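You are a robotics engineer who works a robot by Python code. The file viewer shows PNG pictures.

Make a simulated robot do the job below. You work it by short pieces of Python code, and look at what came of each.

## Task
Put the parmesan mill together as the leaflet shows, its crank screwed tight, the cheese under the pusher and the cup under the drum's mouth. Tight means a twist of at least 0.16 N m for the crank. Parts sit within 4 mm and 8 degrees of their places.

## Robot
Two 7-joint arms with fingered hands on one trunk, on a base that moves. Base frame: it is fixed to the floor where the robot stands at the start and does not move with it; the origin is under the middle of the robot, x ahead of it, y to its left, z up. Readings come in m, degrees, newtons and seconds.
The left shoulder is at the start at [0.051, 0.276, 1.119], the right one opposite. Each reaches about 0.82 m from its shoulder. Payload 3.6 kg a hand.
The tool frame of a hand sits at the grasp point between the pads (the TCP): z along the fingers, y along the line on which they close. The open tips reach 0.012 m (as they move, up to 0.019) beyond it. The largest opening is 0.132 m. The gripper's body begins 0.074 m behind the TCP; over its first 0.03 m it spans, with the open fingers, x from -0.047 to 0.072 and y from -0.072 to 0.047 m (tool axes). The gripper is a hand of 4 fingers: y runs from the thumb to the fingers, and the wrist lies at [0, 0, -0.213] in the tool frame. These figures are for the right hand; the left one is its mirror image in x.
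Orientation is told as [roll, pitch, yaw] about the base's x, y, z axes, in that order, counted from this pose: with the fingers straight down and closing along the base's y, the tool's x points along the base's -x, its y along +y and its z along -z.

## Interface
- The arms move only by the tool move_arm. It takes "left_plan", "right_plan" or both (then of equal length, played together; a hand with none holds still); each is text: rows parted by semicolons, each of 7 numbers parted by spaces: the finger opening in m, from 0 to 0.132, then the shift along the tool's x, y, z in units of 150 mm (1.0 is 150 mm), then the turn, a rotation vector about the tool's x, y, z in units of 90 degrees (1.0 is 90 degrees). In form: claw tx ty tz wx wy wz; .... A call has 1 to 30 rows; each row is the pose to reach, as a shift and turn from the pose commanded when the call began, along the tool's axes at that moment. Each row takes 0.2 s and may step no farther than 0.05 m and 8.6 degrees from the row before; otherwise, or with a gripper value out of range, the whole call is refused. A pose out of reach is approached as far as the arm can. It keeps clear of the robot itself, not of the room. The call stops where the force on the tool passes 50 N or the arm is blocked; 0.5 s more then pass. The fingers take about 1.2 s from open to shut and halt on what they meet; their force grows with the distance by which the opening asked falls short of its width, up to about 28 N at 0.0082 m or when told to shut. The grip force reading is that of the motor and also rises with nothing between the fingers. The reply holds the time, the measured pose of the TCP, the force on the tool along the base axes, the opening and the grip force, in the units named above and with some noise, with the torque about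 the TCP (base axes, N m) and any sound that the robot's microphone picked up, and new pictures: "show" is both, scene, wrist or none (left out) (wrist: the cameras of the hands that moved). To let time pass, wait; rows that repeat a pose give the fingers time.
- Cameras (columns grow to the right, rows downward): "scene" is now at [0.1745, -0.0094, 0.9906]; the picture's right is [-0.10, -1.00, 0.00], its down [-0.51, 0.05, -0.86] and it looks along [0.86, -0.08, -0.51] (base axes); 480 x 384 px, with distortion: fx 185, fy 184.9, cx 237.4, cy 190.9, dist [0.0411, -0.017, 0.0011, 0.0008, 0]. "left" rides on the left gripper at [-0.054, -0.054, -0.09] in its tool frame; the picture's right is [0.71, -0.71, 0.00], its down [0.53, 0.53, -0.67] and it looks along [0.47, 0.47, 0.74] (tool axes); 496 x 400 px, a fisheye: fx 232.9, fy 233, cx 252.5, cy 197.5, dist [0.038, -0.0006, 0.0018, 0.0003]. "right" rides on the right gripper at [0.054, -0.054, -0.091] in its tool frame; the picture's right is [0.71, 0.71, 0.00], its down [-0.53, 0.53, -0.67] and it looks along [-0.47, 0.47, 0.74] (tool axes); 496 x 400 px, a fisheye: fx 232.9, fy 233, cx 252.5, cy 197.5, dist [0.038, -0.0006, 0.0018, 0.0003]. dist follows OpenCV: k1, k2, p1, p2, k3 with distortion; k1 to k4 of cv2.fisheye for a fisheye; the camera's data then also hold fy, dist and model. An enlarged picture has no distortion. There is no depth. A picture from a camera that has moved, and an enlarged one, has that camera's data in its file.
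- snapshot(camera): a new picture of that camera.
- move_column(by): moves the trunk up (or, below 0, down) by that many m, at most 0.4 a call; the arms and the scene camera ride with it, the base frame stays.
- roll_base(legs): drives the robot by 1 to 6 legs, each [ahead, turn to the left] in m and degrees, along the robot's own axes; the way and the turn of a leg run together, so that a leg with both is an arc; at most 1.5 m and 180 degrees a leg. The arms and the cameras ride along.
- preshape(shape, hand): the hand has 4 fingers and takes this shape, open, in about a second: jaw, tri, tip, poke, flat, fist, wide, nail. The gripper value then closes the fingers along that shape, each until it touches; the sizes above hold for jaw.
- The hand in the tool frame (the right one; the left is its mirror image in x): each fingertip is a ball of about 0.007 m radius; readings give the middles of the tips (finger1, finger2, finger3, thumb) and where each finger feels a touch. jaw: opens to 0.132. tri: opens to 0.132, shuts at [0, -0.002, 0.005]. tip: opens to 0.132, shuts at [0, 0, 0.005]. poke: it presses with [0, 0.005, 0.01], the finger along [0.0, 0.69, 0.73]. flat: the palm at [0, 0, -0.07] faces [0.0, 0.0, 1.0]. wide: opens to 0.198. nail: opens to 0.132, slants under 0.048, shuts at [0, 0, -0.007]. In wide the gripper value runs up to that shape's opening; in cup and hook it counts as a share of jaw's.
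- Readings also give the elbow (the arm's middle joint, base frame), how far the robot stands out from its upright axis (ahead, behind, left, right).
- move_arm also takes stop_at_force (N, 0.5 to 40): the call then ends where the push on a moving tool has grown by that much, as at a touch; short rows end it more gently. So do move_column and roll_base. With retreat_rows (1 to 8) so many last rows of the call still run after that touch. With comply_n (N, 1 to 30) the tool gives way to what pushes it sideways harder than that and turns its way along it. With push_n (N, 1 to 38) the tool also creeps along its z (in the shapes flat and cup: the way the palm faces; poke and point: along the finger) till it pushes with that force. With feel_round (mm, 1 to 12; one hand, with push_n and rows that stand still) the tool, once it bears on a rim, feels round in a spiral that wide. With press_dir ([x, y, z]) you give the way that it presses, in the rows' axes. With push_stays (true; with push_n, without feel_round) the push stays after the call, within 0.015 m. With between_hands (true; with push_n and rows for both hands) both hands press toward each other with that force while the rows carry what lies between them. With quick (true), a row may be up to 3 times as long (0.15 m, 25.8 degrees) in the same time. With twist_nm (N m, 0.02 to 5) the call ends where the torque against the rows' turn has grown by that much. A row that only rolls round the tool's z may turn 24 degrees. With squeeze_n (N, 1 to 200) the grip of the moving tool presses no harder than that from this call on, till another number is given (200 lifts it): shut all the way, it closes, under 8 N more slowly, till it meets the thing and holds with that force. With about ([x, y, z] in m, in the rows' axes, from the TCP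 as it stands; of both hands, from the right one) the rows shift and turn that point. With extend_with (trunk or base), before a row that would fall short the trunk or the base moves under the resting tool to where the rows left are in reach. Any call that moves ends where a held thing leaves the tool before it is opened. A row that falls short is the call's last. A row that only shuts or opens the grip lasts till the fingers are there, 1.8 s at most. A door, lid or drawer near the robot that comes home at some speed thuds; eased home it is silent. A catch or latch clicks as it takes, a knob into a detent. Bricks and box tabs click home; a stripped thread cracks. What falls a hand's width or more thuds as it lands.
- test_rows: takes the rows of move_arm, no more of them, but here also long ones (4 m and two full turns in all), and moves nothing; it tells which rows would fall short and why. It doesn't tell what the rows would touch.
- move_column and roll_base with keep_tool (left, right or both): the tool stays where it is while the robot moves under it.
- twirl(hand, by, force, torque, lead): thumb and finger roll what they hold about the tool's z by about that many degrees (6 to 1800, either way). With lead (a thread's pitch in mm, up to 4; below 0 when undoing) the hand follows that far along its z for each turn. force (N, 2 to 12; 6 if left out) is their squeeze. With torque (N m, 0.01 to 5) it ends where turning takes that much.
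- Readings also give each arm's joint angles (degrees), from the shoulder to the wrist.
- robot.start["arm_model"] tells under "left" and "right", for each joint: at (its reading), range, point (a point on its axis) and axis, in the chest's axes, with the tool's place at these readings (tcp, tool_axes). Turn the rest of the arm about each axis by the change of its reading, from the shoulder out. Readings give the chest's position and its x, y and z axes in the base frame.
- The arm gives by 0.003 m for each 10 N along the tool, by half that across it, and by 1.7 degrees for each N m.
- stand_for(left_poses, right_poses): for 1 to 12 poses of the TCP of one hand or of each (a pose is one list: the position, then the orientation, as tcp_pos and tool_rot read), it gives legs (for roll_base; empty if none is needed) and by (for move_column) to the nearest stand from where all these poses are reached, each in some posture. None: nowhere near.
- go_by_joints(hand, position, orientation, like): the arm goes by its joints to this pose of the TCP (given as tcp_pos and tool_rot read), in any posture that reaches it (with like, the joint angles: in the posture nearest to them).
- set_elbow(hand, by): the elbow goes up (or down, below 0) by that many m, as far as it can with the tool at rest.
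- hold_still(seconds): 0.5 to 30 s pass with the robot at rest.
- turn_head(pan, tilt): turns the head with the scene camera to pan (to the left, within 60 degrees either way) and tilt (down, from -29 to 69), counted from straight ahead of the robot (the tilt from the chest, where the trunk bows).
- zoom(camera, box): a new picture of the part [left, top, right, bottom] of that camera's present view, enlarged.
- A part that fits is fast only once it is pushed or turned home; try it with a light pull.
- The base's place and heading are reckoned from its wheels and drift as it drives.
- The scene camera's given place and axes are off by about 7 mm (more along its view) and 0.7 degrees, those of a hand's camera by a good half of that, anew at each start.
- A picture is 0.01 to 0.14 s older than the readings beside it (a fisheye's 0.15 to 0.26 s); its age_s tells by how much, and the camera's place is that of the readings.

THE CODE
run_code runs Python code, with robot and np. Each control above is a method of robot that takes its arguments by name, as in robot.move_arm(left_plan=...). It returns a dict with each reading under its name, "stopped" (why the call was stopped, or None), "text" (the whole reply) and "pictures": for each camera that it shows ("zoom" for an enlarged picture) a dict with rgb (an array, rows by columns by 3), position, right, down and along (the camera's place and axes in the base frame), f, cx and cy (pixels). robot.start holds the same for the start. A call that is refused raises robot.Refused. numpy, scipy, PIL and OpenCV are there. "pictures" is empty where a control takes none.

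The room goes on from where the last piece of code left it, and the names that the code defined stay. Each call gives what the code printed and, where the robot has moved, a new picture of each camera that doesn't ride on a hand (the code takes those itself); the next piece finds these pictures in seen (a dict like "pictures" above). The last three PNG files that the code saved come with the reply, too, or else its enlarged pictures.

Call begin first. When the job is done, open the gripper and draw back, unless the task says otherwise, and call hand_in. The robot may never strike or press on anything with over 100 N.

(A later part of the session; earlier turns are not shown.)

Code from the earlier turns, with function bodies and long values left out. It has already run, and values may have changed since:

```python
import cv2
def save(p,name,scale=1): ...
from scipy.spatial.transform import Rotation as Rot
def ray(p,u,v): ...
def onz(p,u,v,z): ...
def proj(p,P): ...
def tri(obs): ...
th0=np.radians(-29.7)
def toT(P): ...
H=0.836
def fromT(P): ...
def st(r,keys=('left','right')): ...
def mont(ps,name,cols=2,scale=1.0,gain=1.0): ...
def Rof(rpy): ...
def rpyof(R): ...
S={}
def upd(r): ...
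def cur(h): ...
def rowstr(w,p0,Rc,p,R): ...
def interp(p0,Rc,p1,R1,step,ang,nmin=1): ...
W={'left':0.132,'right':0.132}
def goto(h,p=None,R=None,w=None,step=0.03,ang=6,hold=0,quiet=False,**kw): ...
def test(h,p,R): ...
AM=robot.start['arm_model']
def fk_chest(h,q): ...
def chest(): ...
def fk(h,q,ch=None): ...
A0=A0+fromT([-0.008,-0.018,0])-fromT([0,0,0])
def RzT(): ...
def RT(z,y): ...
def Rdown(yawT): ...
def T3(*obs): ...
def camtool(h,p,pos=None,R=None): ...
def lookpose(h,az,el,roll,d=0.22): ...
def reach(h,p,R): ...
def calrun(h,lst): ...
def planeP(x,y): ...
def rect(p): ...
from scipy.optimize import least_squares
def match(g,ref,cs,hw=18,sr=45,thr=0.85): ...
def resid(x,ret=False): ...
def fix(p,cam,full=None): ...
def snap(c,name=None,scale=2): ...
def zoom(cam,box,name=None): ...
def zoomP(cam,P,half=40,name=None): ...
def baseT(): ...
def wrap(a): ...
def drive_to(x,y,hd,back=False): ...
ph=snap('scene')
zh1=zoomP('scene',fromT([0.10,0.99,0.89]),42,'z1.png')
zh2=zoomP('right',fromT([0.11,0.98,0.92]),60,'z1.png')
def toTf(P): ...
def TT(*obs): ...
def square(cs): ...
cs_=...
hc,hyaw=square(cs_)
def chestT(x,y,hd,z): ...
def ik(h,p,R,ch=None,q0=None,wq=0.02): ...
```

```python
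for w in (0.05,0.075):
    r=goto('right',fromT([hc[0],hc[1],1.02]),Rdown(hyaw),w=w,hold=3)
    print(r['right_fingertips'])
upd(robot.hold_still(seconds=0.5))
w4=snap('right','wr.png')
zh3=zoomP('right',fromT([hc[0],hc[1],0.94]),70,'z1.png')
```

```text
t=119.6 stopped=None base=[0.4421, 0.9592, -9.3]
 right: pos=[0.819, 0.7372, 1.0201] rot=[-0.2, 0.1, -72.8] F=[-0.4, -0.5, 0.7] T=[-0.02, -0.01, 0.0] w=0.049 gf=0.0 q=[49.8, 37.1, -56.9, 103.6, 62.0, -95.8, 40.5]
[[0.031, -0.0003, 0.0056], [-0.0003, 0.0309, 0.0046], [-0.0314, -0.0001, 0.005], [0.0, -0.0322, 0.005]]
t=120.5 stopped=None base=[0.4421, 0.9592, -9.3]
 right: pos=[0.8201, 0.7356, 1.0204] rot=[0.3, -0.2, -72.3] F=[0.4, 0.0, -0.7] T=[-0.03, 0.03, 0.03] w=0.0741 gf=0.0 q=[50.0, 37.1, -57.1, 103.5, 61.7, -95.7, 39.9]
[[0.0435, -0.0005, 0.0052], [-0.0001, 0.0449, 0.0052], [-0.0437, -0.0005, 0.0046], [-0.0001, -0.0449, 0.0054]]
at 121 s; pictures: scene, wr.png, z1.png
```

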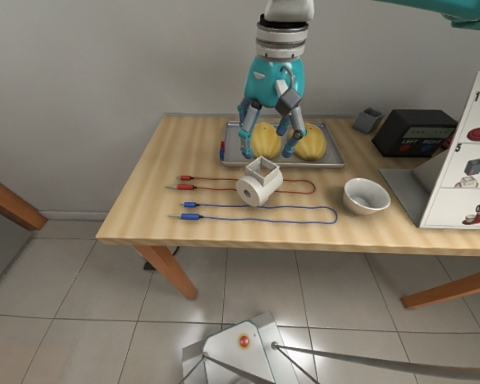

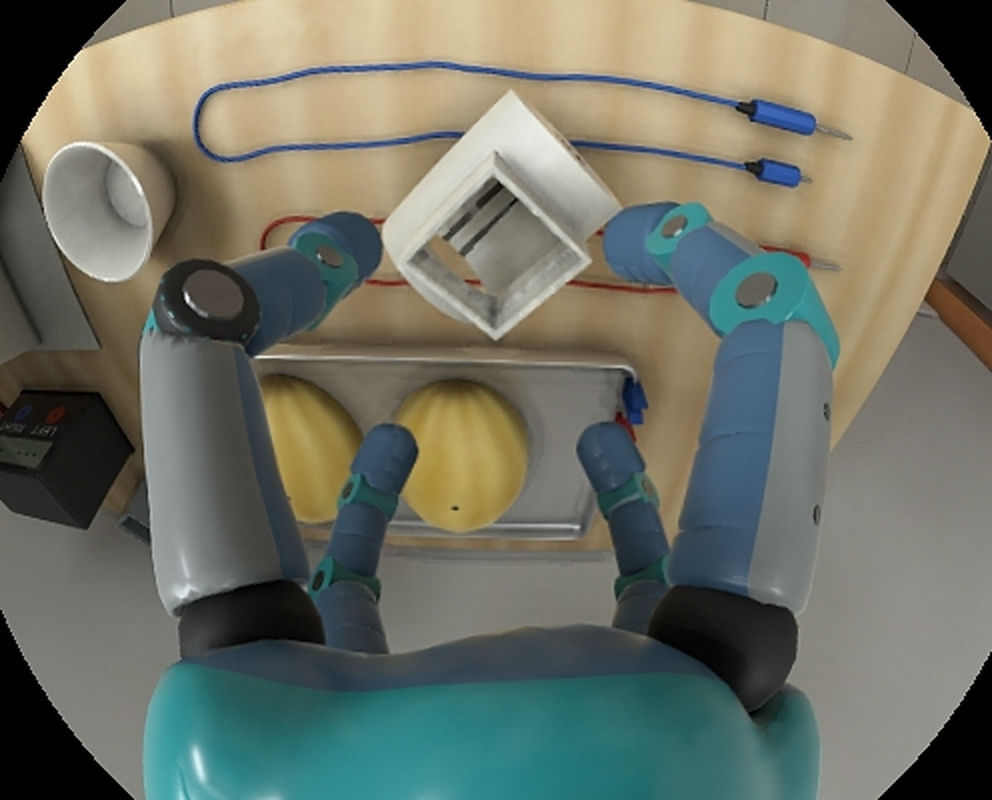

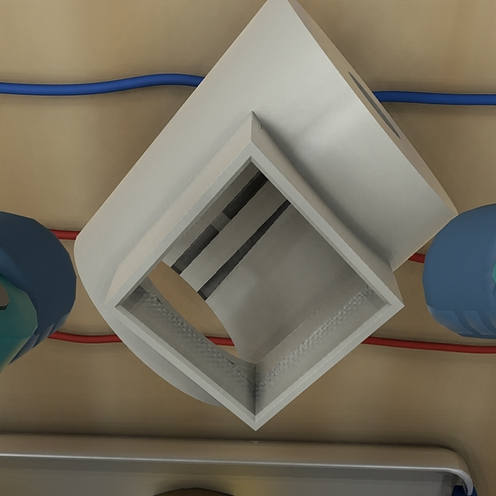

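```python
def draw(p,curves,scale=1,gain=1.0,col=(0,255,0)):
    im=np.clip(p['rgb'].astype(float)*gain,0,255).astype(np.uint8)
    im=cv2.resize(im,None,fx=scale,fy=scale,interpolation=cv2.INTER_CUBIC).copy()
    for c in curves:
        c=np.atleast_2d(c)
        uv=(proj(p,[fromT(x) for x in c])+0.5)*scale-0.5
        if len(uv)==1: cv2.drawMarker(im,tuple(int(round(x)) for x in uv[0]),col,cv2.MARKER_CROSS,9,1)
        else: cv2.polylines(im,[np.round(uv*16).astype(np.int32)],False,col,1,cv2.LINE_AA,4)
    return {'rgb':im}
def circ(c,ax,r,n=48):
    ax=np.array(ax,float);ax/=np.linalg.norm(ax);a=np.cross(ax,[0.3,0.5,0.8]);a/=np.linalg.norm(a);b=np.cross(ax,a)
    t=np.linspace(0,2*np.pi,n+1); return np.array(c)+r*(np.outer(np.cos(t),a)+np.outer(np.sin(t),b))
def sq(c,yaw,s,s2=None):
    s2=s if s2 is None else s2
    a=np.array([np.cos(np.radians(yaw)),np.sin(np.radians(yaw)),0]);b=np.array([-a[1],a[0],0])
    return np.array([np.array(c)+i*s/2*a+j*s2/2*b for i,j in [(1,1),(1,-1),(-1,-1),(-1,1),(1,1)]])
cs2=[toTf(onz(zh3,*uv,0.9537)) for uv in [(251,141),(404,306),(256,430),(102,306)]]; hc2,hy2=square(cs2)
def fitcirc(obs,c0,ax0,r0,fixax=True):
    ax0=np.array(ax0,float);ax0/=np.linalg.norm(ax0)
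    a=np.cross(ax0,[0.3,0.5,0.8]);a/=np.linalg.norm(a);b=np.cross(ax0,a)
    rays=[(toTf(o),RzT().T@d) for o,d in (ray(p,u,v) for p,pts in obs for u,v in pts)]
    def f(x):
        ax=ax0 if fixax else (ax0+x[4]*a+x[5]*b)/np.linalg.norm(ax0+x[4]*a+x[5]*b)
        cc=circ(x[:3],ax,x[3],720)
        return np.array([np.min(np.linalg.norm(np.cross(cc-o,d),axis=1)) for o,d in rays])*1000
    s=least_squares(f,np.r_[c0,r0] if fixax else np.r_[c0,r0,0,0],x_scale=0.001,diff_step=None)
    ax=ax0 if fixax else (ax0+s.x[4]*a+s.x[5]*b)/np.linalg.norm(ax0+s.x[4]*a+s.x[5]*b)
    print('circle',s.x[:3].round(4),'r',s.x[3].round(4),'ax',ax.round(3),'res',s.fun.round(1)); return s.x[:3],s.x[3],ax
m_=np.array([np.cos(np.radians(hyaw)),np.sin(np.radians(hyaw)),0])
cb,rb,_=fitcirc([(zh1,[(153,180),(175,148),(215,155),(265,200),(289,265),(270,302),(225,288),(175,240)]),(zh3,[(310,30),(400,160),(452,215)]),(zh2,[(444,236),(420,300),(360,375)])],hc-0.04*m_-[0,0,0.052],m_,0.036)
print('back end',(cb-hc)@m_,cb[2]-hc[2])
cm,rm,_=fitcirc([(zh3,[(74,255),(85,300),(130,360),(180,392)]),(zh2,[(247,48),(215,95),(160,195),(128,250)]),(zh1,[(410,105),(422,140),(415,172)])],hc+0.04*m_-[0,0,0.052],m_,0.036)
print('mouth',(cm-hc)@m_,cm[2]-hc[2])
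cur_=[sq(hc,hyaw,0.049),circ(cb,m_,rb),circ(cm,m_,rm),sq([hc[0],hc[1],H],hyaw,0.034)]
mont([draw(z,cur_) for z in (zh1,zh2,zh3)],'a.png',cols=3)
```

```text
centre [0.1023 0.9705 0.9537] yaw -43.1 sides [0.0502 0.05   0.0505 0.0501]
circle [0.0691 0.9993 0.9043] r 0.0356 ax [ 0.733 -0.68   0.   ] res [0.4 0.9 0.7 0.9 0.7 0.4 0.1 0.5 1.  0.8 0.5 0.6 0.2 0.7]
back end -0.043593889565312766 -0.04937371466404261
circle [0.1308 0.9453 0.9041] r 0.0371 ax [ 0.733 -0.68   0.   ] res [0.8 0.8 1.2 0.7 0.8 0.9 0.1 0.5 0.9 0.1 0.4]
mouth 0.03838708654830837 -0.04964871775998836
at 121 s; pictures: a.png
```

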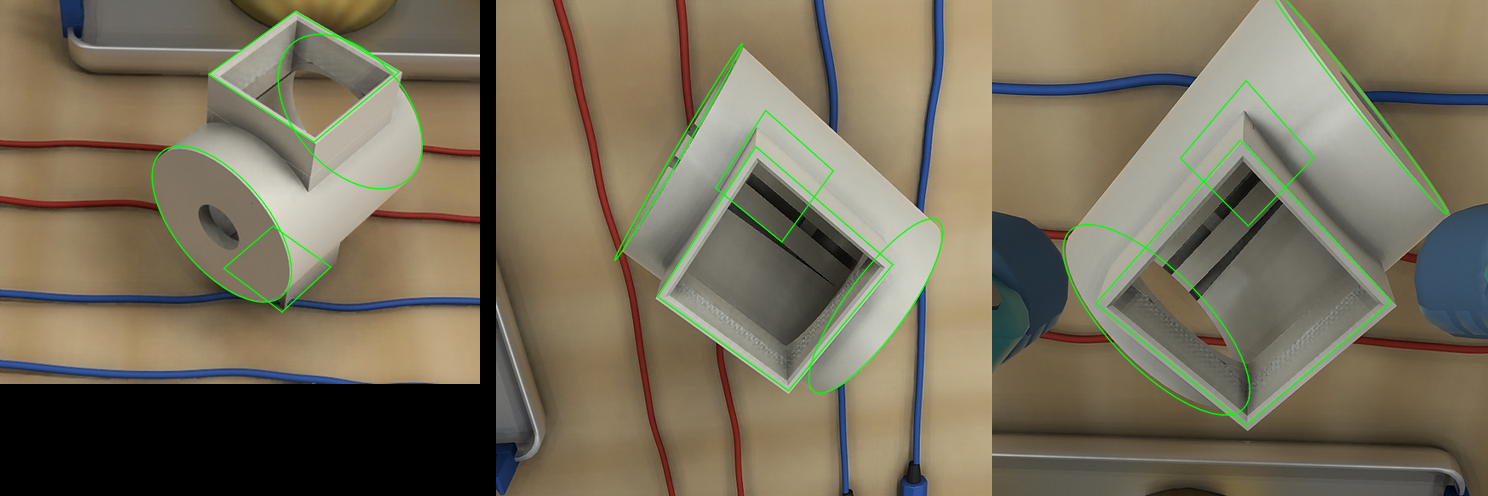

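```python
hc=np.array([0.1019,0.9703,0.9537]); hyaw=-43.0
goto('right',fromT([hc[0],hc[1],0.975]),Rdown(hyaw),w=0.068,step=0.02)
r=goto('right',fromT([hc[0],hc[1],0.9532]),Rdown(hyaw),step=0.005,stop_at_force=3)
print(toTf(cur('right')[0]))
r=goto('right',w=0.056,hold=1,quiet=True)
r=goto('right',w=0.0,hold=2,squeeze_n=20)
print(r['text'])
upd(robot.hold_still(seconds=0.5))
w5=snap('right','wr.png')
zh4=zoomP('scene',fromT([0.10,0.97,0.93]),42,'z1.png')
```

```text
t=122.1 stopped=None base=[0.4421, 0.9592, -9.3]
 right: pos=[0.8204, 0.7367, 0.9766] rot=[0.2, -0.1, -72.8] F=[-0.4, 0.0, 0.8] T=[0.03, 0.0, 0.02] w=0.0677 gf=0.1 q=[47.0, 35.3, -59.6, 98.9, 57.6, -91.0, 38.0]
t=123.6 stopped=None base=[0.4421, 0.9592, -9.3]
 right: pos=[0.8252, 0.7368, 0.9514] rot=[-0.1, 0.3, -72.7] F=[-0.1, -0.3, 1.1] T=[0.02, -0.06, 0.0] w=0.0677 gf=0.1 q=[45.8, 33.6, -60.8, 94.6, 56.2, -88.0, 35.8]
[0.10514735 0.97229706 0.9514    ]
t=127.7 stopped=None base=[0.4421, 0.9592, -9.3]
 right: pos=[0.8253, 0.7367, 0.951] rot=[-0.3, 0.2, -72.8] F=[-0.9, -0.3, 0.2] T=[-0.04, -0.01, 0.0] w=0.0 gf=20.1 q=[45.8, 33.6, -60.9, 94.5, 56.2, -88.1, 35.8]
time_s: 127.7
left_tcp_pos: [0.8905, 1.133, 1.2803]
left_tool_rot: [-0.3, 0.4, -11.0]
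left_contact_force: [0.6, -0.9, -0.4]
left_mean force: [0.0, 0.0, -0.01]
left_wrist_torque: [-0.04, -0.03, 0.01]
left_gripper_width: 0.1318
left_gripper_force: 0.1
left_shape: jaw
left_fingertips: [[-0.0734, 0.0, 0.0052], [0.0003, 0.072, 0.0049], [0.0733, -0.0003, 0.004], [-0.0003, -0.0727, 0.005]]
left_joint angles: [105.4, 69.6, -88.5, 109.3, -67.0, 85.0, -33.0]
left_elbow: [0.7582, 1.3939, 1.5105]
right_tcp_pos: [0.8253, 0.7367, 0.951]
right_tool_rot: [-0.3, 0.2, -72.8]
right_contact_force: [-0.9, -0.3, 0.2]
right_mean force: [0.05, -0.02, 0.02]
right_wrist_torque: [-0.04, -0.01, 0.0]
right_gripper_width: 0.0
right_gripper_force: 20.1
right_shape: jaw
right_fingertips: [[0.007, -0.0003, 0.0052], [-0.0003, 0.0058, 0.0042], [-0.0071, 0.0002, 0.0057], [0.0001, -0.0031, 0.0045]]
right_joint angles: [45.8, 33.6, -60.9, 94.5, 56.2, -88.1, 35.8]
right_elbow: [0.6325, 0.5225, 1.192]
right joints allow a turn about the tool's z of: [180.0, -220.0]
trunk travel left (down, up): [-0.637, 0.038]
robot x, y, heading: [0.4421, 0.9592, -9.3]
stands out: [0.499, 0.26, 0.55, 0.472]
chest position: [0.4388, 0.9605, 1.3597]
chest axes: [[0.9861, -0.166, -0.0013], [0.166, 0.9861, 0.0], [0.0013, -0.0002, 1.0]]
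head pan, tilt: [-18.1, 49.9]
at 128 s; pictures: scene, wr.png, z1.png
```

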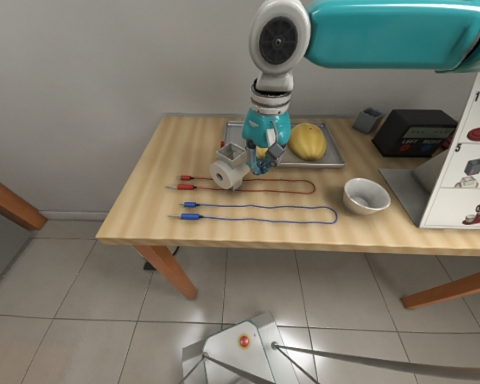

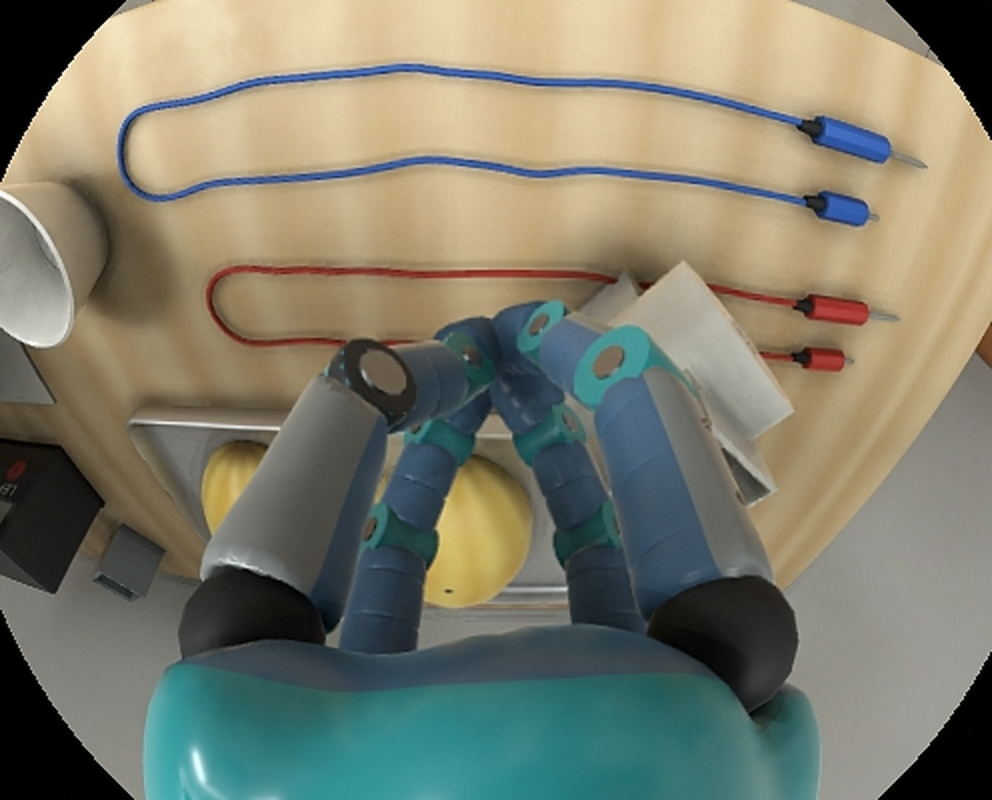

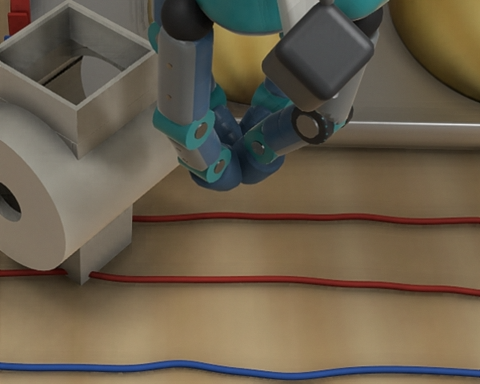

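```python
r=goto('right',fromT([0.105,0.972,1.05]),Rdown(hyaw),step=0.02)
r=goto('right',w=0.10,hold=2)
for i in range(3):
    r=upd(robot.hold_still(seconds=0.5)); print(toTf(cur('right')[0]).round(4),S['right_tool_rot'],S['chest position'])
w5=snap('right','wr.png')
zh4=zoomP('scene',fromT([0.13,1.02,0.90]),42,'z1.png')
zh5=zoomP('right',fromT([0.13,1.02,0.93]),70,'z2.png')
```

```text
t=129.7 stopped=None base=[0.4421, 0.9592, -9.3]
 right: pos=[0.8227, 0.7352, 1.0491] rot=[0.2, -0.2, -72.8] F=[0.9, -0.4, 0.1] T=[0.0, 0.01, 0.0] w=0.0 gf=20.3 q=[51.8, 37.7, -54.3, 105.1, 64.4, -99.1, 41.0]
t=131.2 stopped=None base=[0.4421, 0.9592, -9.3]
 right: pos=[0.8227, 0.7356, 1.0487] rot=[0.2, -0.2, -72.8] F=[1.0, 0.5, 0.3] T=[0.01, -0.01, 0.02] w=0.0991 gf=0.0 q=[51.8, 37.6, -54.3, 105.0, 64.3, -99.1, 41.0]
[0.1036 0.97   1.0487] [0.2, -0.2, -72.8] [0.4388, 0.9605, 1.3597]
[0.1036 0.97   1.0487] [0.2, -0.2, -72.8] [0.4388, 0.9605, 1.3597]
[0.1036 0.97   1.0487] [0.2, -0.2, -72.8] [0.4388, 0.9605, 1.3597]
at 133 s; pictures: scene, wr.png, z1.png, z2.png
```

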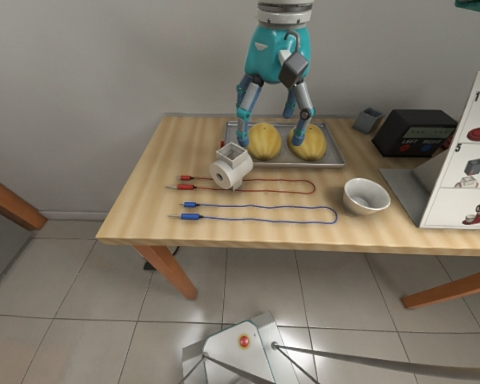

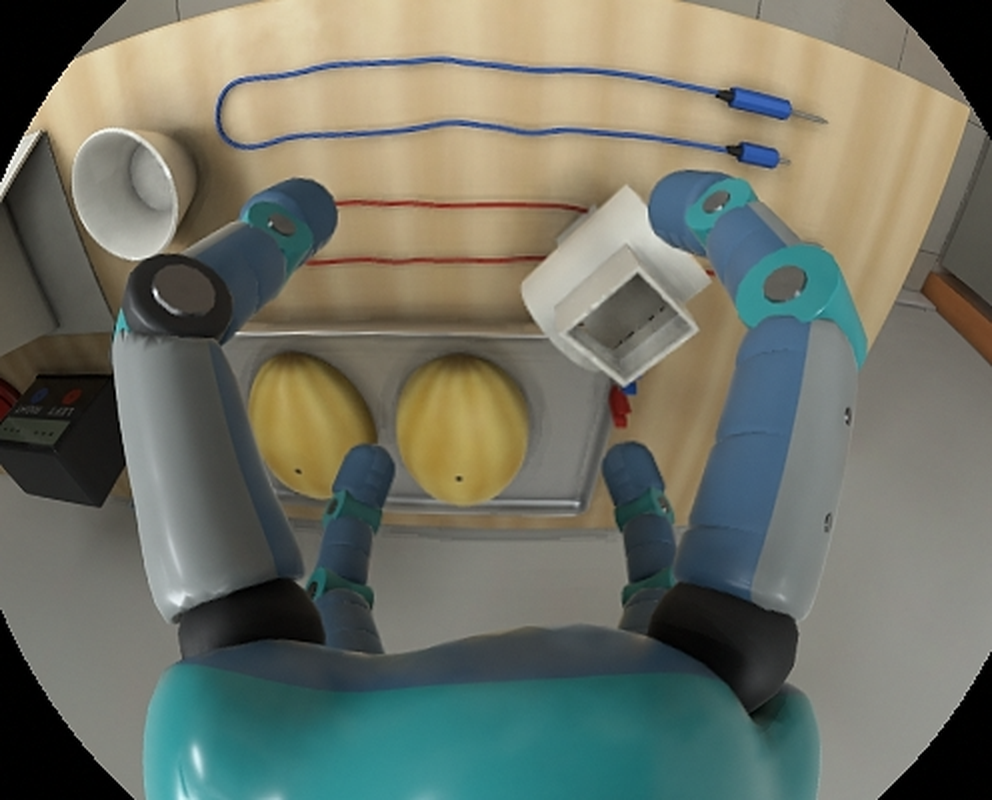

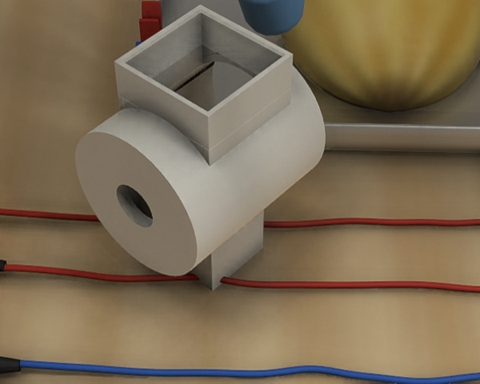

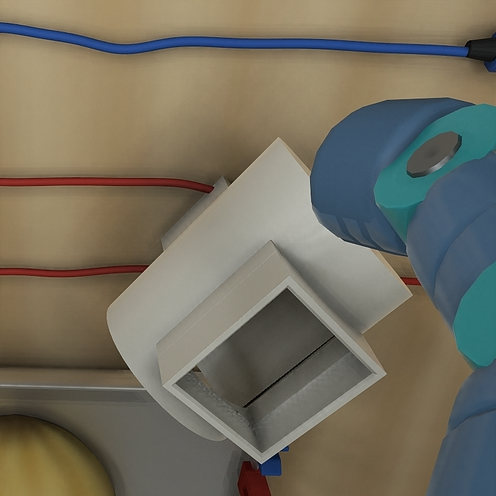

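```python
cs_=[TT((zh4,*a),(zh5,*b)) for a,b in [((200,5),(261,463)),((115,62),(385,374)),((208,116),(288,277)),((293,55),(163,385))]]
hc,hyaw=square(cs_)
cs2=[toTf(onz(zh5,*uv,0.9537)) for uv in [(261,463),(385,374),(288,277),(163,385)]]; square(cs2)
print(toTf(onz(zh4,213,290,H)),toTf(onz(zh4,263,249,H)),toTf(onz(zh5,224,177,H)),toTf(onz(zh5,163,240,H)))
TT((zh4,213,290),(zh5,224,177));TT((zh4,263,249),(zh5,163,240))
```

```text
[0.1849 1.0388 0.955 ] [0.6 0.6]
[0.148  1.0707 0.9542] [0.7 0.7]
[0.1165 1.0328 0.9542] [0.6 0.6]
[0.1535 1.001  0.9544] [0.9 0.9]
centre [0.1507 1.0358 0.9544] yaw -40.2 sides [0.0488 0.0492 0.0488 0.0492]
centre [0.1517 1.0368 0.9537] yaw -40.1 sides [0.0493 0.0496 0.0489 0.0496]
[0.12978915 1.03311138 0.836     ] [0.15600157 1.00995222 0.836     ] [0.12826397 1.03649447 0.836     ] [0.15612627 1.01358738 0.836     ]
[0.126  1.034  0.8415] [1.3 1.3]
[0.1542 1.0115 0.839 ] [1.7 1.7]
at 133 s; pictures: none, as the robot has not moved
```

```python
def settle(t=0.5): return upd(robot.hold_still(seconds=t))
def fine(h,p,R,n=3,tol=0.0008,**kw):
    for i in range(n):
        settle()
        p0,Rc=cur(h); e=np.linalg.norm(p0-p); a=np.degrees(np.linalg.norm(Rot.from_matrix(Rc.T@R).as_rotvec()))
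        if e<tol and a<0.45: break
        r=goto(h,p,R,quiet=True,step=0.01,**kw)
        if r['stopped']: print('STOP',r['stopped']); break
    else: settle()
    p0,Rc=cur(h); print(h,'at',toTf(p0).round(4),'err mm',((p0-p)@RzT()*1000).round(1),'deg',np.degrees(Rot.from_matrix(Rc@R.T).as_rotvec()@RzT()).round(2),'F',S.get(h+'_mean force'))
hc=np.array([0.1512,1.0363,0.954]); hyaw=-40.2
goto('right',fromT([hc[0],hc[1],1.04]),Rdown(hyaw),w=0.075,step=0.02)
goto('right',fromT([hc[0],hc[1],0.98]),Rdown(hyaw),step=0.015)
fine('right',fromT([hc[0],hc[1],0.975]),Rdown(hyaw))
fine('right',fromT([hc[0],hc[1],0.9545]),Rdown(hyaw))
print(S['right_fingertips'])
w5=snap('right','wr.png')
zh4=zoomP('scene',fromT([hc[0],hc[1],0.94]),36,'z1.png')
```

```text
t=134.3 stopped=None base=[0.4421, 0.9592, -9.3]
 right: pos=[0.8949, 0.7692, 1.0407] rot=[-0.2, 0.1, -69.9] F=[0.1, -0.3, 0.6] T=[0.01, -0.01, -0.01] w=0.075 gf=0.0 q=[59.7, 26.7, -56.2, 82.6, 63.8, -95.6, 30.0]
t=135.7 stopped=None base=[0.4421, 0.9592, -9.3]
 right: pos=[0.8985, 0.7716, 0.9798] rot=[0.1, 0.1, -69.7] F=[0.3, 0.5, -0.3] T=[-0.01, 0.02, 0.02] w=0.075 gf=0.1 q=[55.9, 23.5, -59.2, 76.1, 59.3, -88.5, 26.5]
right at [0.1512 1.0369 0.9752] err mm [-0.   0.6  0.2] deg [-0.28 -0.02 -0.  ] F [-0.02, 0.15, -0.37]
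right at [0.1518 1.0348 0.9549] err mm [ 0.6 -1.5  0.4] deg [ 0.31 -0.26 -0.  ] F [0.49, 0.56, -0.22]
[[0.0435, 0.0, 0.0051], [-0.0002, 0.0439, 0.0049], [-0.0439, -0.0002, 0.0052], [-0.0003, -0.0438, 0.0047]]
at 142 s; pictures: scene, wr.png, z1.png
```

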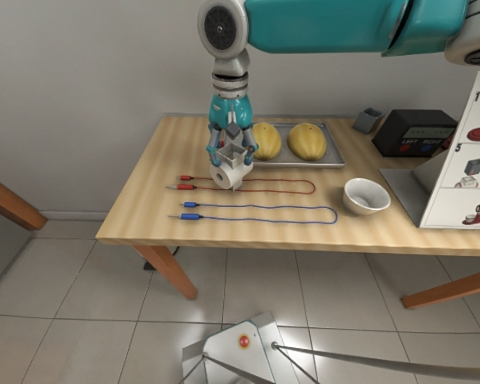

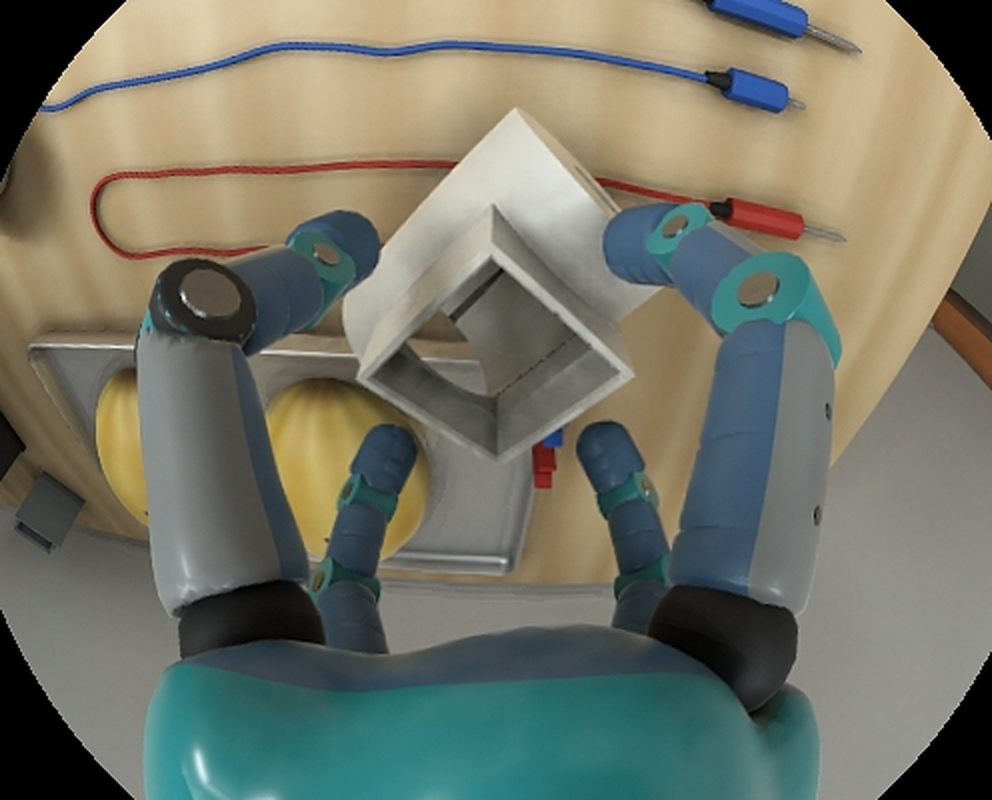

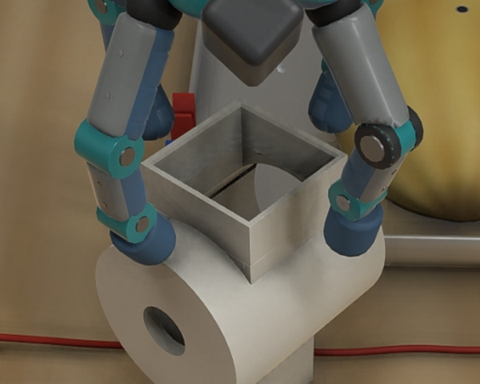

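```python
def tipsT(h):
    p,R=cur(h); return [toTf(p+R@np.array(t)) for t in S[h+'_fingertips']]
def tipcurves(h,p):
    return [circ(t,RzT().T@(fromT(t)-p['position']),0.007) for t in tipsT(h)]
print(np.round(tipsT('right'),4))
ims=[draw(zh4,tipcurves('right',zh4)+[sq(hc,hyaw,0.049)])]
def grip(h,w,hold=1,**kw):
    W[h]=w
    r=upd(robot.move_arm(**{h+'_plan':'; '.join([f'{w} 0 0 0 0 0 0']*hold)},**kw))
    touch=[l for l in r['text'].split('\n') if ('touch' in l or 'sound' in l or 'heard' in l)]
    print(h,'w',r[h+'_gripper_width'],'gf',r[h+'_gripper_force'],'F',r[h+'_contact_force'],r['stopped'],r[h+'_fingertips'],touch); return r
for w in (0.06,0.053):
    r=grip('right',w,2,squeeze_n=4)
    z=zoomP('scene',fromT([hc[0],hc[1],0.94]),36); ims.append(draw(z,tipcurves('right',z)+[sq(hc,hyaw,0.049)]))
mont(ims,'a.png',cols=3)
```

```text
[[0.1186 1.0629 0.9498]
 [0.1803 1.0683 0.9503]
 [0.1852 1.0064 0.9497]
 [0.1238 1.0012 0.9499]]
right w 0.0601 gf 0.1 F [-0.6, -0.7, -0.4] None [[0.0362, -0.0006, 0.0056], [0.0003, 0.0358, 0.0055], [-0.0365, 0.0005, 0.0053], [-0.0002, -0.0372, 0.0042]] []
right w 0.0532 gf 0.0 F [0.5, -0.4, -0.3] None [[0.0331, 0.001, 0.0052], [-0.0011, 0.0337, 0.0053], [-0.033, -0.0002, 0.0043], [0.0001, -0.0327, 0.0056]] []
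at 145 s; pictures: scene, a.png
```

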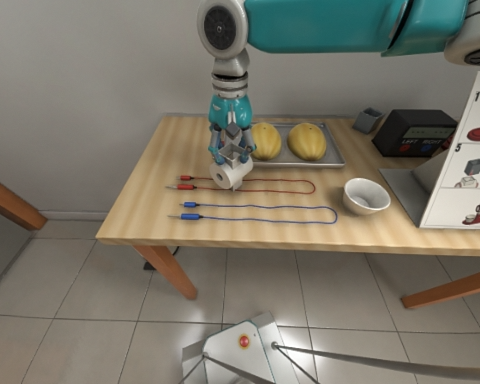

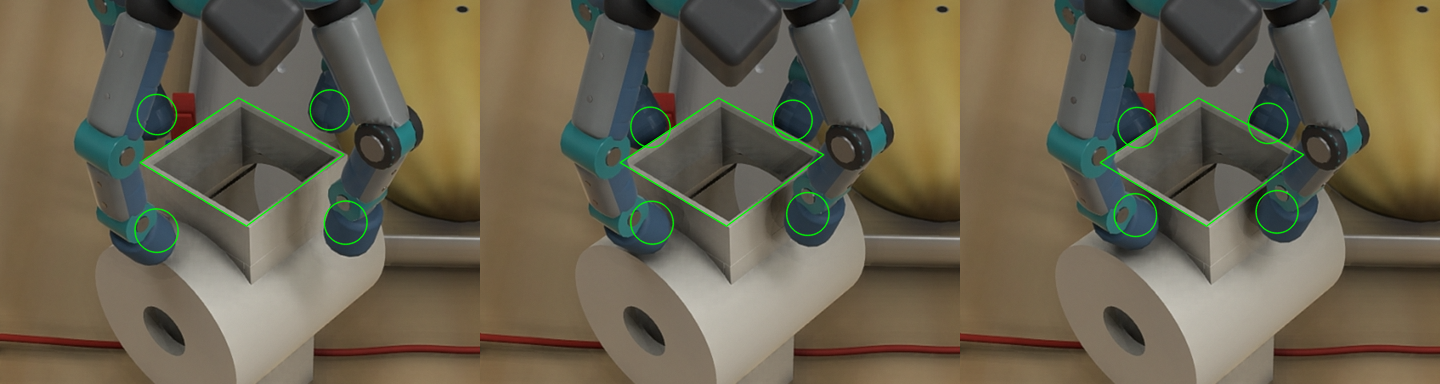

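```python
ims=[]
r=grip('right',0.045,3,squeeze_n=4)
z=zoomP('scene',fromT([hc[0],hc[1],0.94]),36); ims.append(draw(z,tipcurves('right',z)+[sq(hc,hyaw,0.049)]))
print(r['text'])
ims.append(snap('right'))
mont(ims,'a.png',cols=2)
```

```text
right w 0.049 gf 3.9 F [-0.8, -0.4, 0.6] None [[0.0297, 0.0, 0.0054], [0.0007, 0.0295, 0.0052], [-0.0302, -0.0007, 0.0046], [0.0, -0.0299, 0.0051]] ['right_touch: [[0.0247, 0.0003, 0.0051], [-0.0003, 0.0251, 0.0063], [-0.0249, 0.0008, 0.0046], [0.0, -0.0247, 0.0056]]']
time_s: 146.0
left_tcp_pos: [0.8906, 1.133, 1.2803]
left_tool_rot: [-0.3, 0.4, -11.0]
left_contact_force: [-0.7, 0.6, -0.6]
left_mean force: [-0.28, -0.05, 0.05]
left_wrist_torque: [0.0, -0.01, 0.0]
left_gripper_width: 0.1318
left_gripper_force: 0.0
left_shape: jaw
left_fingertips: [[-0.0734, 0.0, 0.0052], [0.0003, 0.072, 0.0049], [0.0733, -0.0003, 0.004], [-0.0003, -0.0727, 0.005]]
left_joint angles: [105.4, 69.6, -88.5, 109.3, -67.0, 85.0, -33.0]
left_elbow: [0.7582, 1.3939, 1.5105]
right_tcp_pos: [0.8979, 0.7681, 0.9532]
right_tool_rot: [0.4, 0.0, -69.9]
right_contact_force: [-0.8, -0.4, 0.6]
right_mean force: [-0.1, 0.11, 0.3]
right_wrist_torque: [-0.03, 0.06, 0.0]
right_gripper_width: 0.049
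right_gripper_force: 3.9
right_shape: jaw
right_fingertips: [[0.0297, 0.0, 0.0054], [0.0007, 0.0295, 0.0052], [-0.0302, -0.0007, 0.0046], [0.0, -0.0299, 0.0051]]
right_touch: [[0.0247, 0.0003, 0.0051], [-0.0003, 0.0251, 0.0063], [-0.0249, 0.0008, 0.0046], [0.0, -0.0247, 0.0056]]
right_joint angles: [53.9, 22.6, -60.3, 73.6, 57.4, -85.4, 25.4]
right_elbow: [0.6743, 0.5831, 1.2069]
right joints allow a turn about the tool's z of: [180.0, -200.0]
trunk travel left (down, up): [-0.637, 0.038]
robot x, y, heading: [0.4421, 0.9592, -9.3]
stands out: [0.542, 0.26, 0.55, 0.409]
chest position: [0.4393, 0.961, 1.361]
chest axes: [[0.9861, -0.166, -0.0014], [0.166, 0.9861, 0.0], [0.0014, -0.0002, 1.0]]
head pan, tilt: [-18.1, 49.9]
at 146 s; pictures: scene, a.png
```

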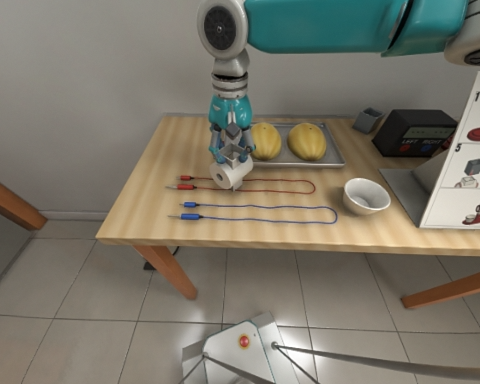

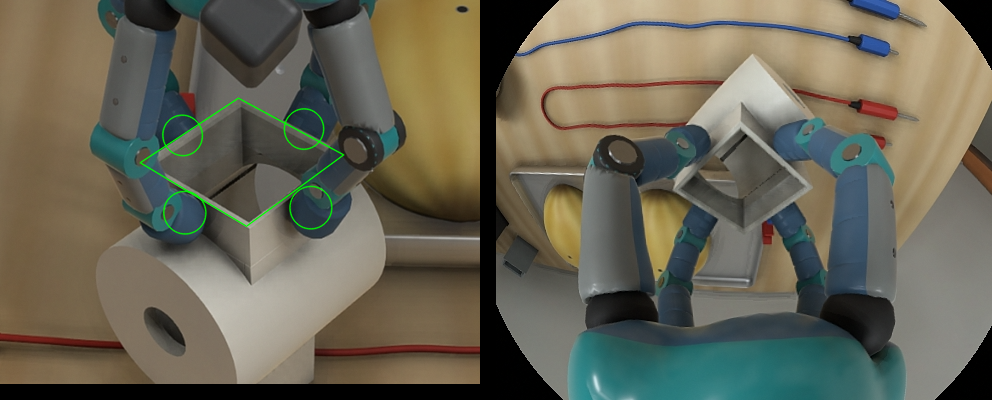

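```python
r=grip('right',0.040,3,squeeze_n=7)
r=grip('right',0.040,3,squeeze_n=10)
ims=[zoomP('scene',fromT([hc[0],hc[1],0.92]),45)]
if S['right_gripper_width']>0.046:
    r=goto('right',fromT([hc[0],hc[1],0.985]),Rdown(hyaw),step=0.008)
    r=settle(1); print(r['right_mean force'],r.get('right_touch'))
ims.append(zoomP('scene',fromT([hc[0],hc[1],0.94]),45))
mont(ims,'a.png',cols=2)
```

```text
right w 0.048 gf 7.4 F [-0.3, 0.0, -0.4] None [[0.029, 0.001, 0.0054], [-0.0004, 0.0283, 0.0043], [-0.0302, -0.0007, 0.0046], [0.0, -0.0299, 0.0051]] ['right_touch: [[0.0252, 0.0003, 0.0046], [0.0003, 0.0259, 0.0035], [-0.0256, 0.0007, 0.0055], [0.0004, -0.0244, 0.0045]]']
right w 0.0479 gf 9.8 F [-0.2, 0.4, 1.0] None [[0.029, 0.001, 0.0054], [-0.0004, 0.0283, 0.0043], [-0.029, -0.0003, 0.0049], [0.0004, -0.0291, 0.0054]] ['right_touch: [[0.0249, 0.0001, 0.0054], [-0.0001, 0.0251, 0.0041], [-0.0244, 0.0001, 0.0047], [0.0007, -0.0245, 0.005]]']
t=148.6 stopped=None base=[0.4421, 0.9592, -9.3]
 right: pos=[0.8968, 0.7694, 0.9864] rot=[0.0, -0.4, -69.8] F=[-0.4, -0.2, -1.3] T=[-0.02, 0.02, -0.03] w=0.0479 gf=9.8 q=[55.7, 24.1, -58.8, 77.8, 58.9, -89.8, 27.6]
[0.09, 0.02, -1.26] [[0.0256, -0.0001, 0.0044], [0.0006, 0.0258, 0.0042], [-0.0246, 0.0001, 0.0049], [0.001, -0.0254, 0.0051]]
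at 150 s; pictures: scene, a.png
```

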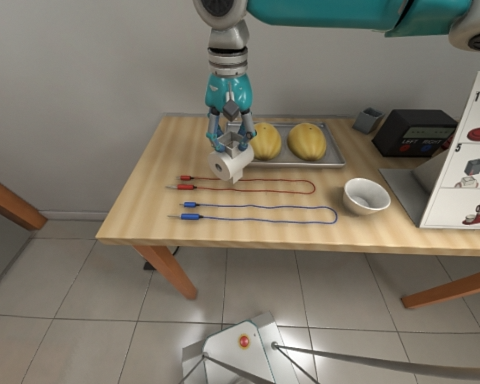

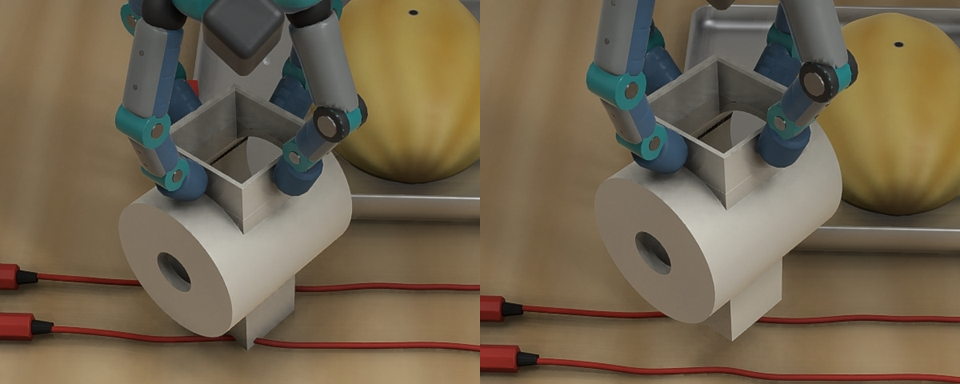

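```python
goto('right',fromT([hc[0],hc[1],1.10]),Rdown(hyaw),step=0.02)
ok,t=reach('right',fromT([0.08,0.95,1.42]),Rdown(-10)); print(t[:300])
ok2,t=reach('right',fromT([0.08,0.95,1.30]),Rdown(-10)); print(t[:300])
```

```text
t=151.2 stopped=None base=[0.4421, 0.9592, -9.3]
 right: pos=[0.8944, 0.7699, 1.1001] rot=[-0.2, -0.1, -70.0] F=[-0.5, -0.8, -2.3] T=[0.0, 0.02, 0.0] w=0.0479 gf=10.6 q=[63.5, 28.4, -52.6, 86.8, 67.7, -101.7, 32.5]
every row is in reach
right fingertips at the last pose, as now bent (base frame): [[0.77, 0.746, 1.414], [0.811, 0.75, 1.416], [0.815, 0.709, 1.414], [0.774, 0.705, 1.414]]
every row is in reach
right fingertips at the last pose, as now bent (base frame): [[0.77, 0.746, 1.294], [0.811, 0.75, 1.296], [0.815, 0.71, 1.294], [0.774, 0.706, 1.294]]
at 151 s; pictures: scene
```

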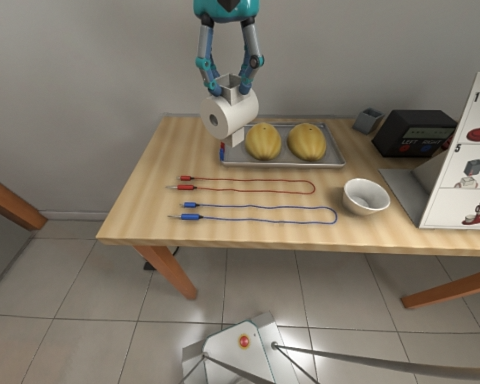

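```python
goto('right',fromT([0.08,0.95,1.42]),Rdown(-50),step=0.025,ang=5)
r=upd(robot.turn_head(pan=-22,tilt=-10)); settle()
HV=[]
for yaw in (-50,-140):
    goto('right',fromT([0.08,0.95,1.42]),Rdown(yaw),step=0.025,ang=5); settle(1)
    z=zoomP('scene',fromT([0.08,0.95,1.355]),50); HV.append((z,cur('right')))
mont([v[0] for v in HV],'a.png',cols=2,scale=1.5)
```

```text
t=154.5 stopped=None base=[0.4421, 0.9592, -9.3]
 right: pos=[0.7896, 0.7297, 1.4207] rot=[0.1, 0.0, -79.6] F=[0.1, -0.5, -2.0] T=[-0.03, 0.05, 0.01] w=0.0479 gf=9.9 q=[112.1, 58.6, -68.7, 98.8, 121.9, -105.0, 50.5]
t=157.4 stopped=None base=[0.4421, 0.9592, -9.3]
 right: pos=[0.7932, 0.7301, 1.4206] rot=[0.0, 0.0, -79.6] F=[0.4, -0.9, -1.9] T=[0.0, 0.0, -0.01] w=0.0479 gf=9.6 q=[112.2, 57.9, -68.7, 97.4, 121.6, -105.5, 49.9]
t=162.7 stopped=None base=[0.4421, 0.9592, -9.3]
 right: pos=[0.7956, 0.7289, 1.4207] rot=[-0.3, 0.1, -169.5] F=[0.1, -0.2, -0.2] T=[0.0, 0.06, 0.05] w=0.0479 gf=10.2 q=[123.1, 60.0, -84.9, 97.3, 127.8, -97.4, 134.0]
at 164 s; pictures: scene, a.png
```

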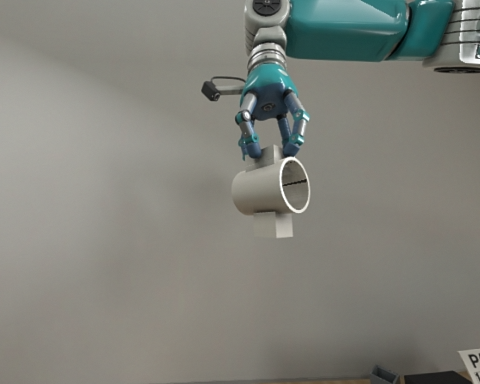

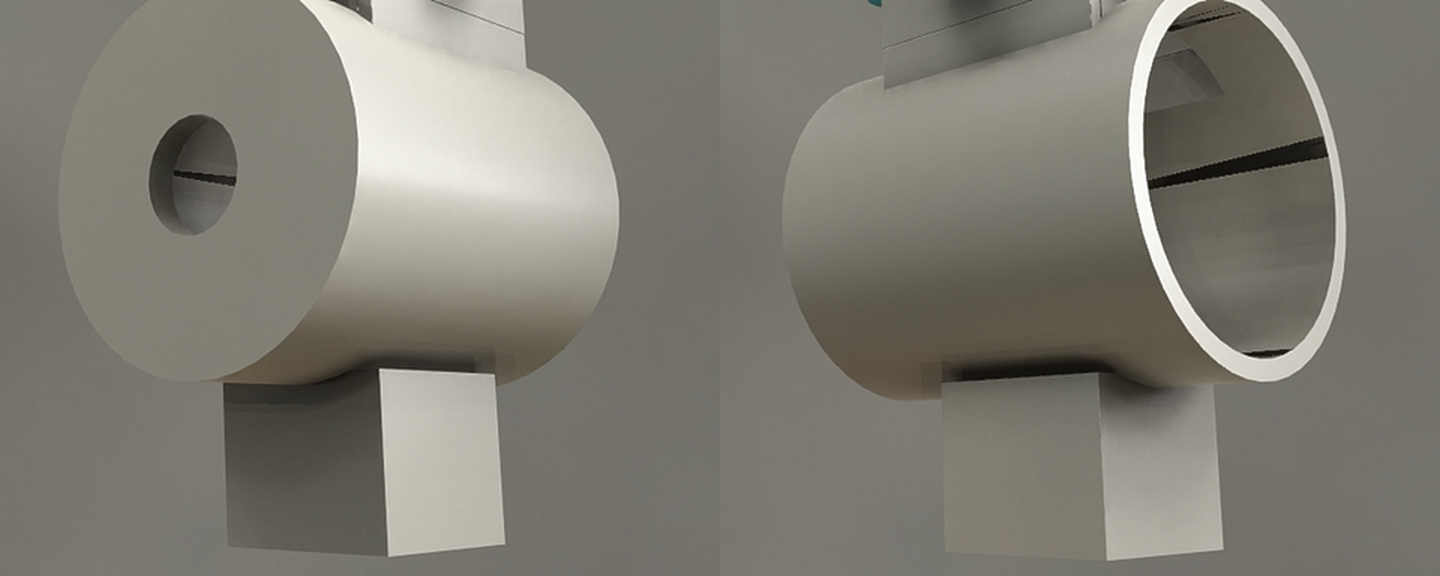

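```python
def intool(p,pose):
    P,R=pose; q=dict(p); q['position']=R.T@(np.array(p['position'])-P)
    for k in('right','down','along'): q[k]=R.T@np.array(p[k])
    return q
v0,v1=intool(*HV[0]),intool(*HV[1])
s=lambda u,v:((u+.5)/1.5-.5,(v+.5)/1.5-.5)
for a,b in [((388,556),(225,551)),((505,544),(387,560)),((380,368),(222,382)),((495,374),(378,373))]:
    X,e=tri([(v0,*s(*a)),(v1,*s(*b))]); print(X.round(4),np.round(np.array(e)*1000,1))
def fitmodel(obs,model,x0,fixed=()):
    # obs: list of (pic, curve key, [(u,v)...]); model(x)-> dict key-> Nx3 polyline in the pictures' frame
    rays=[(k,*ray(p,u,v)) for p,k,pts in obs for u,v in pts]
    def f(x):
        M=model(x); out=[]
        for k,o,d in rays:
            c=np.atleast_2d(M[k]); q=c-o; q=q-np.outer(q@d,d)
            if len(c)==1: 
                a=np.cross(d,[0.3,0.5,0.8]);a/=np.linalg.norm(a); out+=[q[0]@a,q[0]@np.cross(d,a)]
            else:
                a,b=q[:-1],q[1:]; ab=b-a; t=np.clip(-(a*ab).sum(1)/np.maximum((ab*ab).sum(1),1e-14),0,1); pp=a+t[:,None]*ab
                L=np.linalg.norm(pp,axis=1); i=np.argmin(L); out.append(L[i]*np.sign(np.cross(ab[i],pp[i])@d))
        return np.r_[np.array(out)*1000,[(x[i]-x0[i])*w for i,w in fixed]]
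    so=least_squares(f,np.array(x0,float),x_scale=0.001)
    print('x',so.x.round(4),'rms',np.sqrt(np.mean(so.fun**2)).round(2),'max',np.abs(so.fun).max().round(2)); return so.x
def hmodel(x):
    c=x[:3]; R=Rot.from_rotvec(x[3:6]).as_matrix(); s_,zb,r,xb,xm,ri=x[6:12]
    f=lambda P:np.atleast_2d(P)@R.T+c
    M={'n%d%d'%(i>0,j>0):f([i*s_/2,j*s_/2,zb]) for i in(-1,1) for j in(-1,1)}
    M['back']=f(circ([xb,0,0],[1,0,0],r,96)); M['mouth']=f(circ([xm,0,0],[1,0,0],r,96)); M['in']=f(circ([xm,0,0],[1,0,0],ri,96))
    M['hole']=f(circ([xb,0,0],[1,0,0],x[12],96))
    return M
print(v0['position'],v1['position'])
obs=[(v0,'n11',[s(228,546)]),(v0,'n10',[s(388,556)]),(v0,'n00',[s(505,544)]),(v1,'n10',[s(225,551)]),(v1,'n00',[s(387,560)]),(v1,'n01',[s(504,549)]),
(v0,'back',[s(*a) for a in[(59,200),(80,80),(100,310),(195,382),(290,335),(345,240),(358,150),(340,40)]]),(v0,'mouth',[s(*a) for a in[(619,215),(600,135),(595,310),(540,370)]]),
(v0,'hole',[s(*a) for a in[(149,182),(197,114),(237,168),(190,235)]]),
(v1,'back',[s(*a) for a in[(62,215),(85,120),(90,320),(160,395)]]),(v1,'mouth',[s(*a) for a in[(409,120),(430,25),(440,270),(545,382),(610,325),(627,235),(595,85),(545,10)]]),
(v1,'in',[s(*a) for a in[(423,130),(450,255),(545,358),(616,235),(590,95),(485,2)]])]
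xh=fitmodel(obs,hmodel,[0,0,0.049,0,0,0,0.035,0.069,0.036,0.042,-0.04,0.032,0.01])
print(np.degrees(xh[3:6]))
```

```text
[ 0.0177 -0.0178  0.1139] [0.9 0.9]
[-0.0185 -0.0176  0.1139] [0.7 0.7]
[ 0.0177 -0.0178  0.0829] [0.7 0.7]
[-0.0182 -0.0177  0.0829] [0.7 0.7]
[ 0.20454348 -0.15401965  0.09469133] [-0.15524292 -0.20653169  0.09740325]
x [-0.0009 -0.0001  0.0498 -0.0052  0.0079 -0.0094  0.036   0.0641  0.0348
  0.0449 -0.0373  0.0312  0.0103] rms 0.63 max 2.66
[-0.29738728  0.45370831 -0.54011568]
at 164 s; pictures: none, as the robot has not moved
```

```python
goto('right',fromT([0.10,0.80,1.33]),Rdown(0),step=0.025,ang=5)
goto('left',fromT([-0.08,1.35,1.15]),Rdown(90),step=0.04,ang=8); settle()
b1=snap('left','a.png')
goto('left',fromT([0.08,1.15,1.15]),Rdown(70),step=0.04,ang=8); settle()
b2=snap('left','b.png')
```

```text
t=169.8 stopped=None base=[0.4421, 0.9592, -9.3]
 right: pos=[0.7343, 0.5908, 1.328] rot=[0.1, 0.1, -29.9] F=[0.1, -0.8, -0.1] T=[0.02, 0.0, 0.01] w=0.0475 gf=10.0 q=[95.5, 86.5, -67.8, 119.4, 116.3, -98.3, -13.1]
t=172.1 stopped=None base=[0.4421, 0.9592, -9.3]
 left: pos=[0.8541, 1.1576, 1.1499] rot=[0.0, 0.1, 60.1] F=[-0.1, -0.1, 0.4] T=[-0.03, -0.03, 0.04] w=0.1318 gf=0.0 q=[97.2, 71.7, -100.9, 123.4, -82.5, 67.5, 46.4]
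t=174.6 stopped=None base=[0.4421, 0.9592, -9.3]
 left: pos=[0.8923, 0.9054, 1.15] rot=[0.0, -0.1, 40.8] F=[-0.7, -0.3, -0.5] T=[-0.01, 0.03, 0.0] w=0.1318 gf=0.0 q=[100.0, 25.6, -93.1, 82.6, -75.2, 73.2, 33.5]
at 175 s; pictures: scene, a.png, b.png
```

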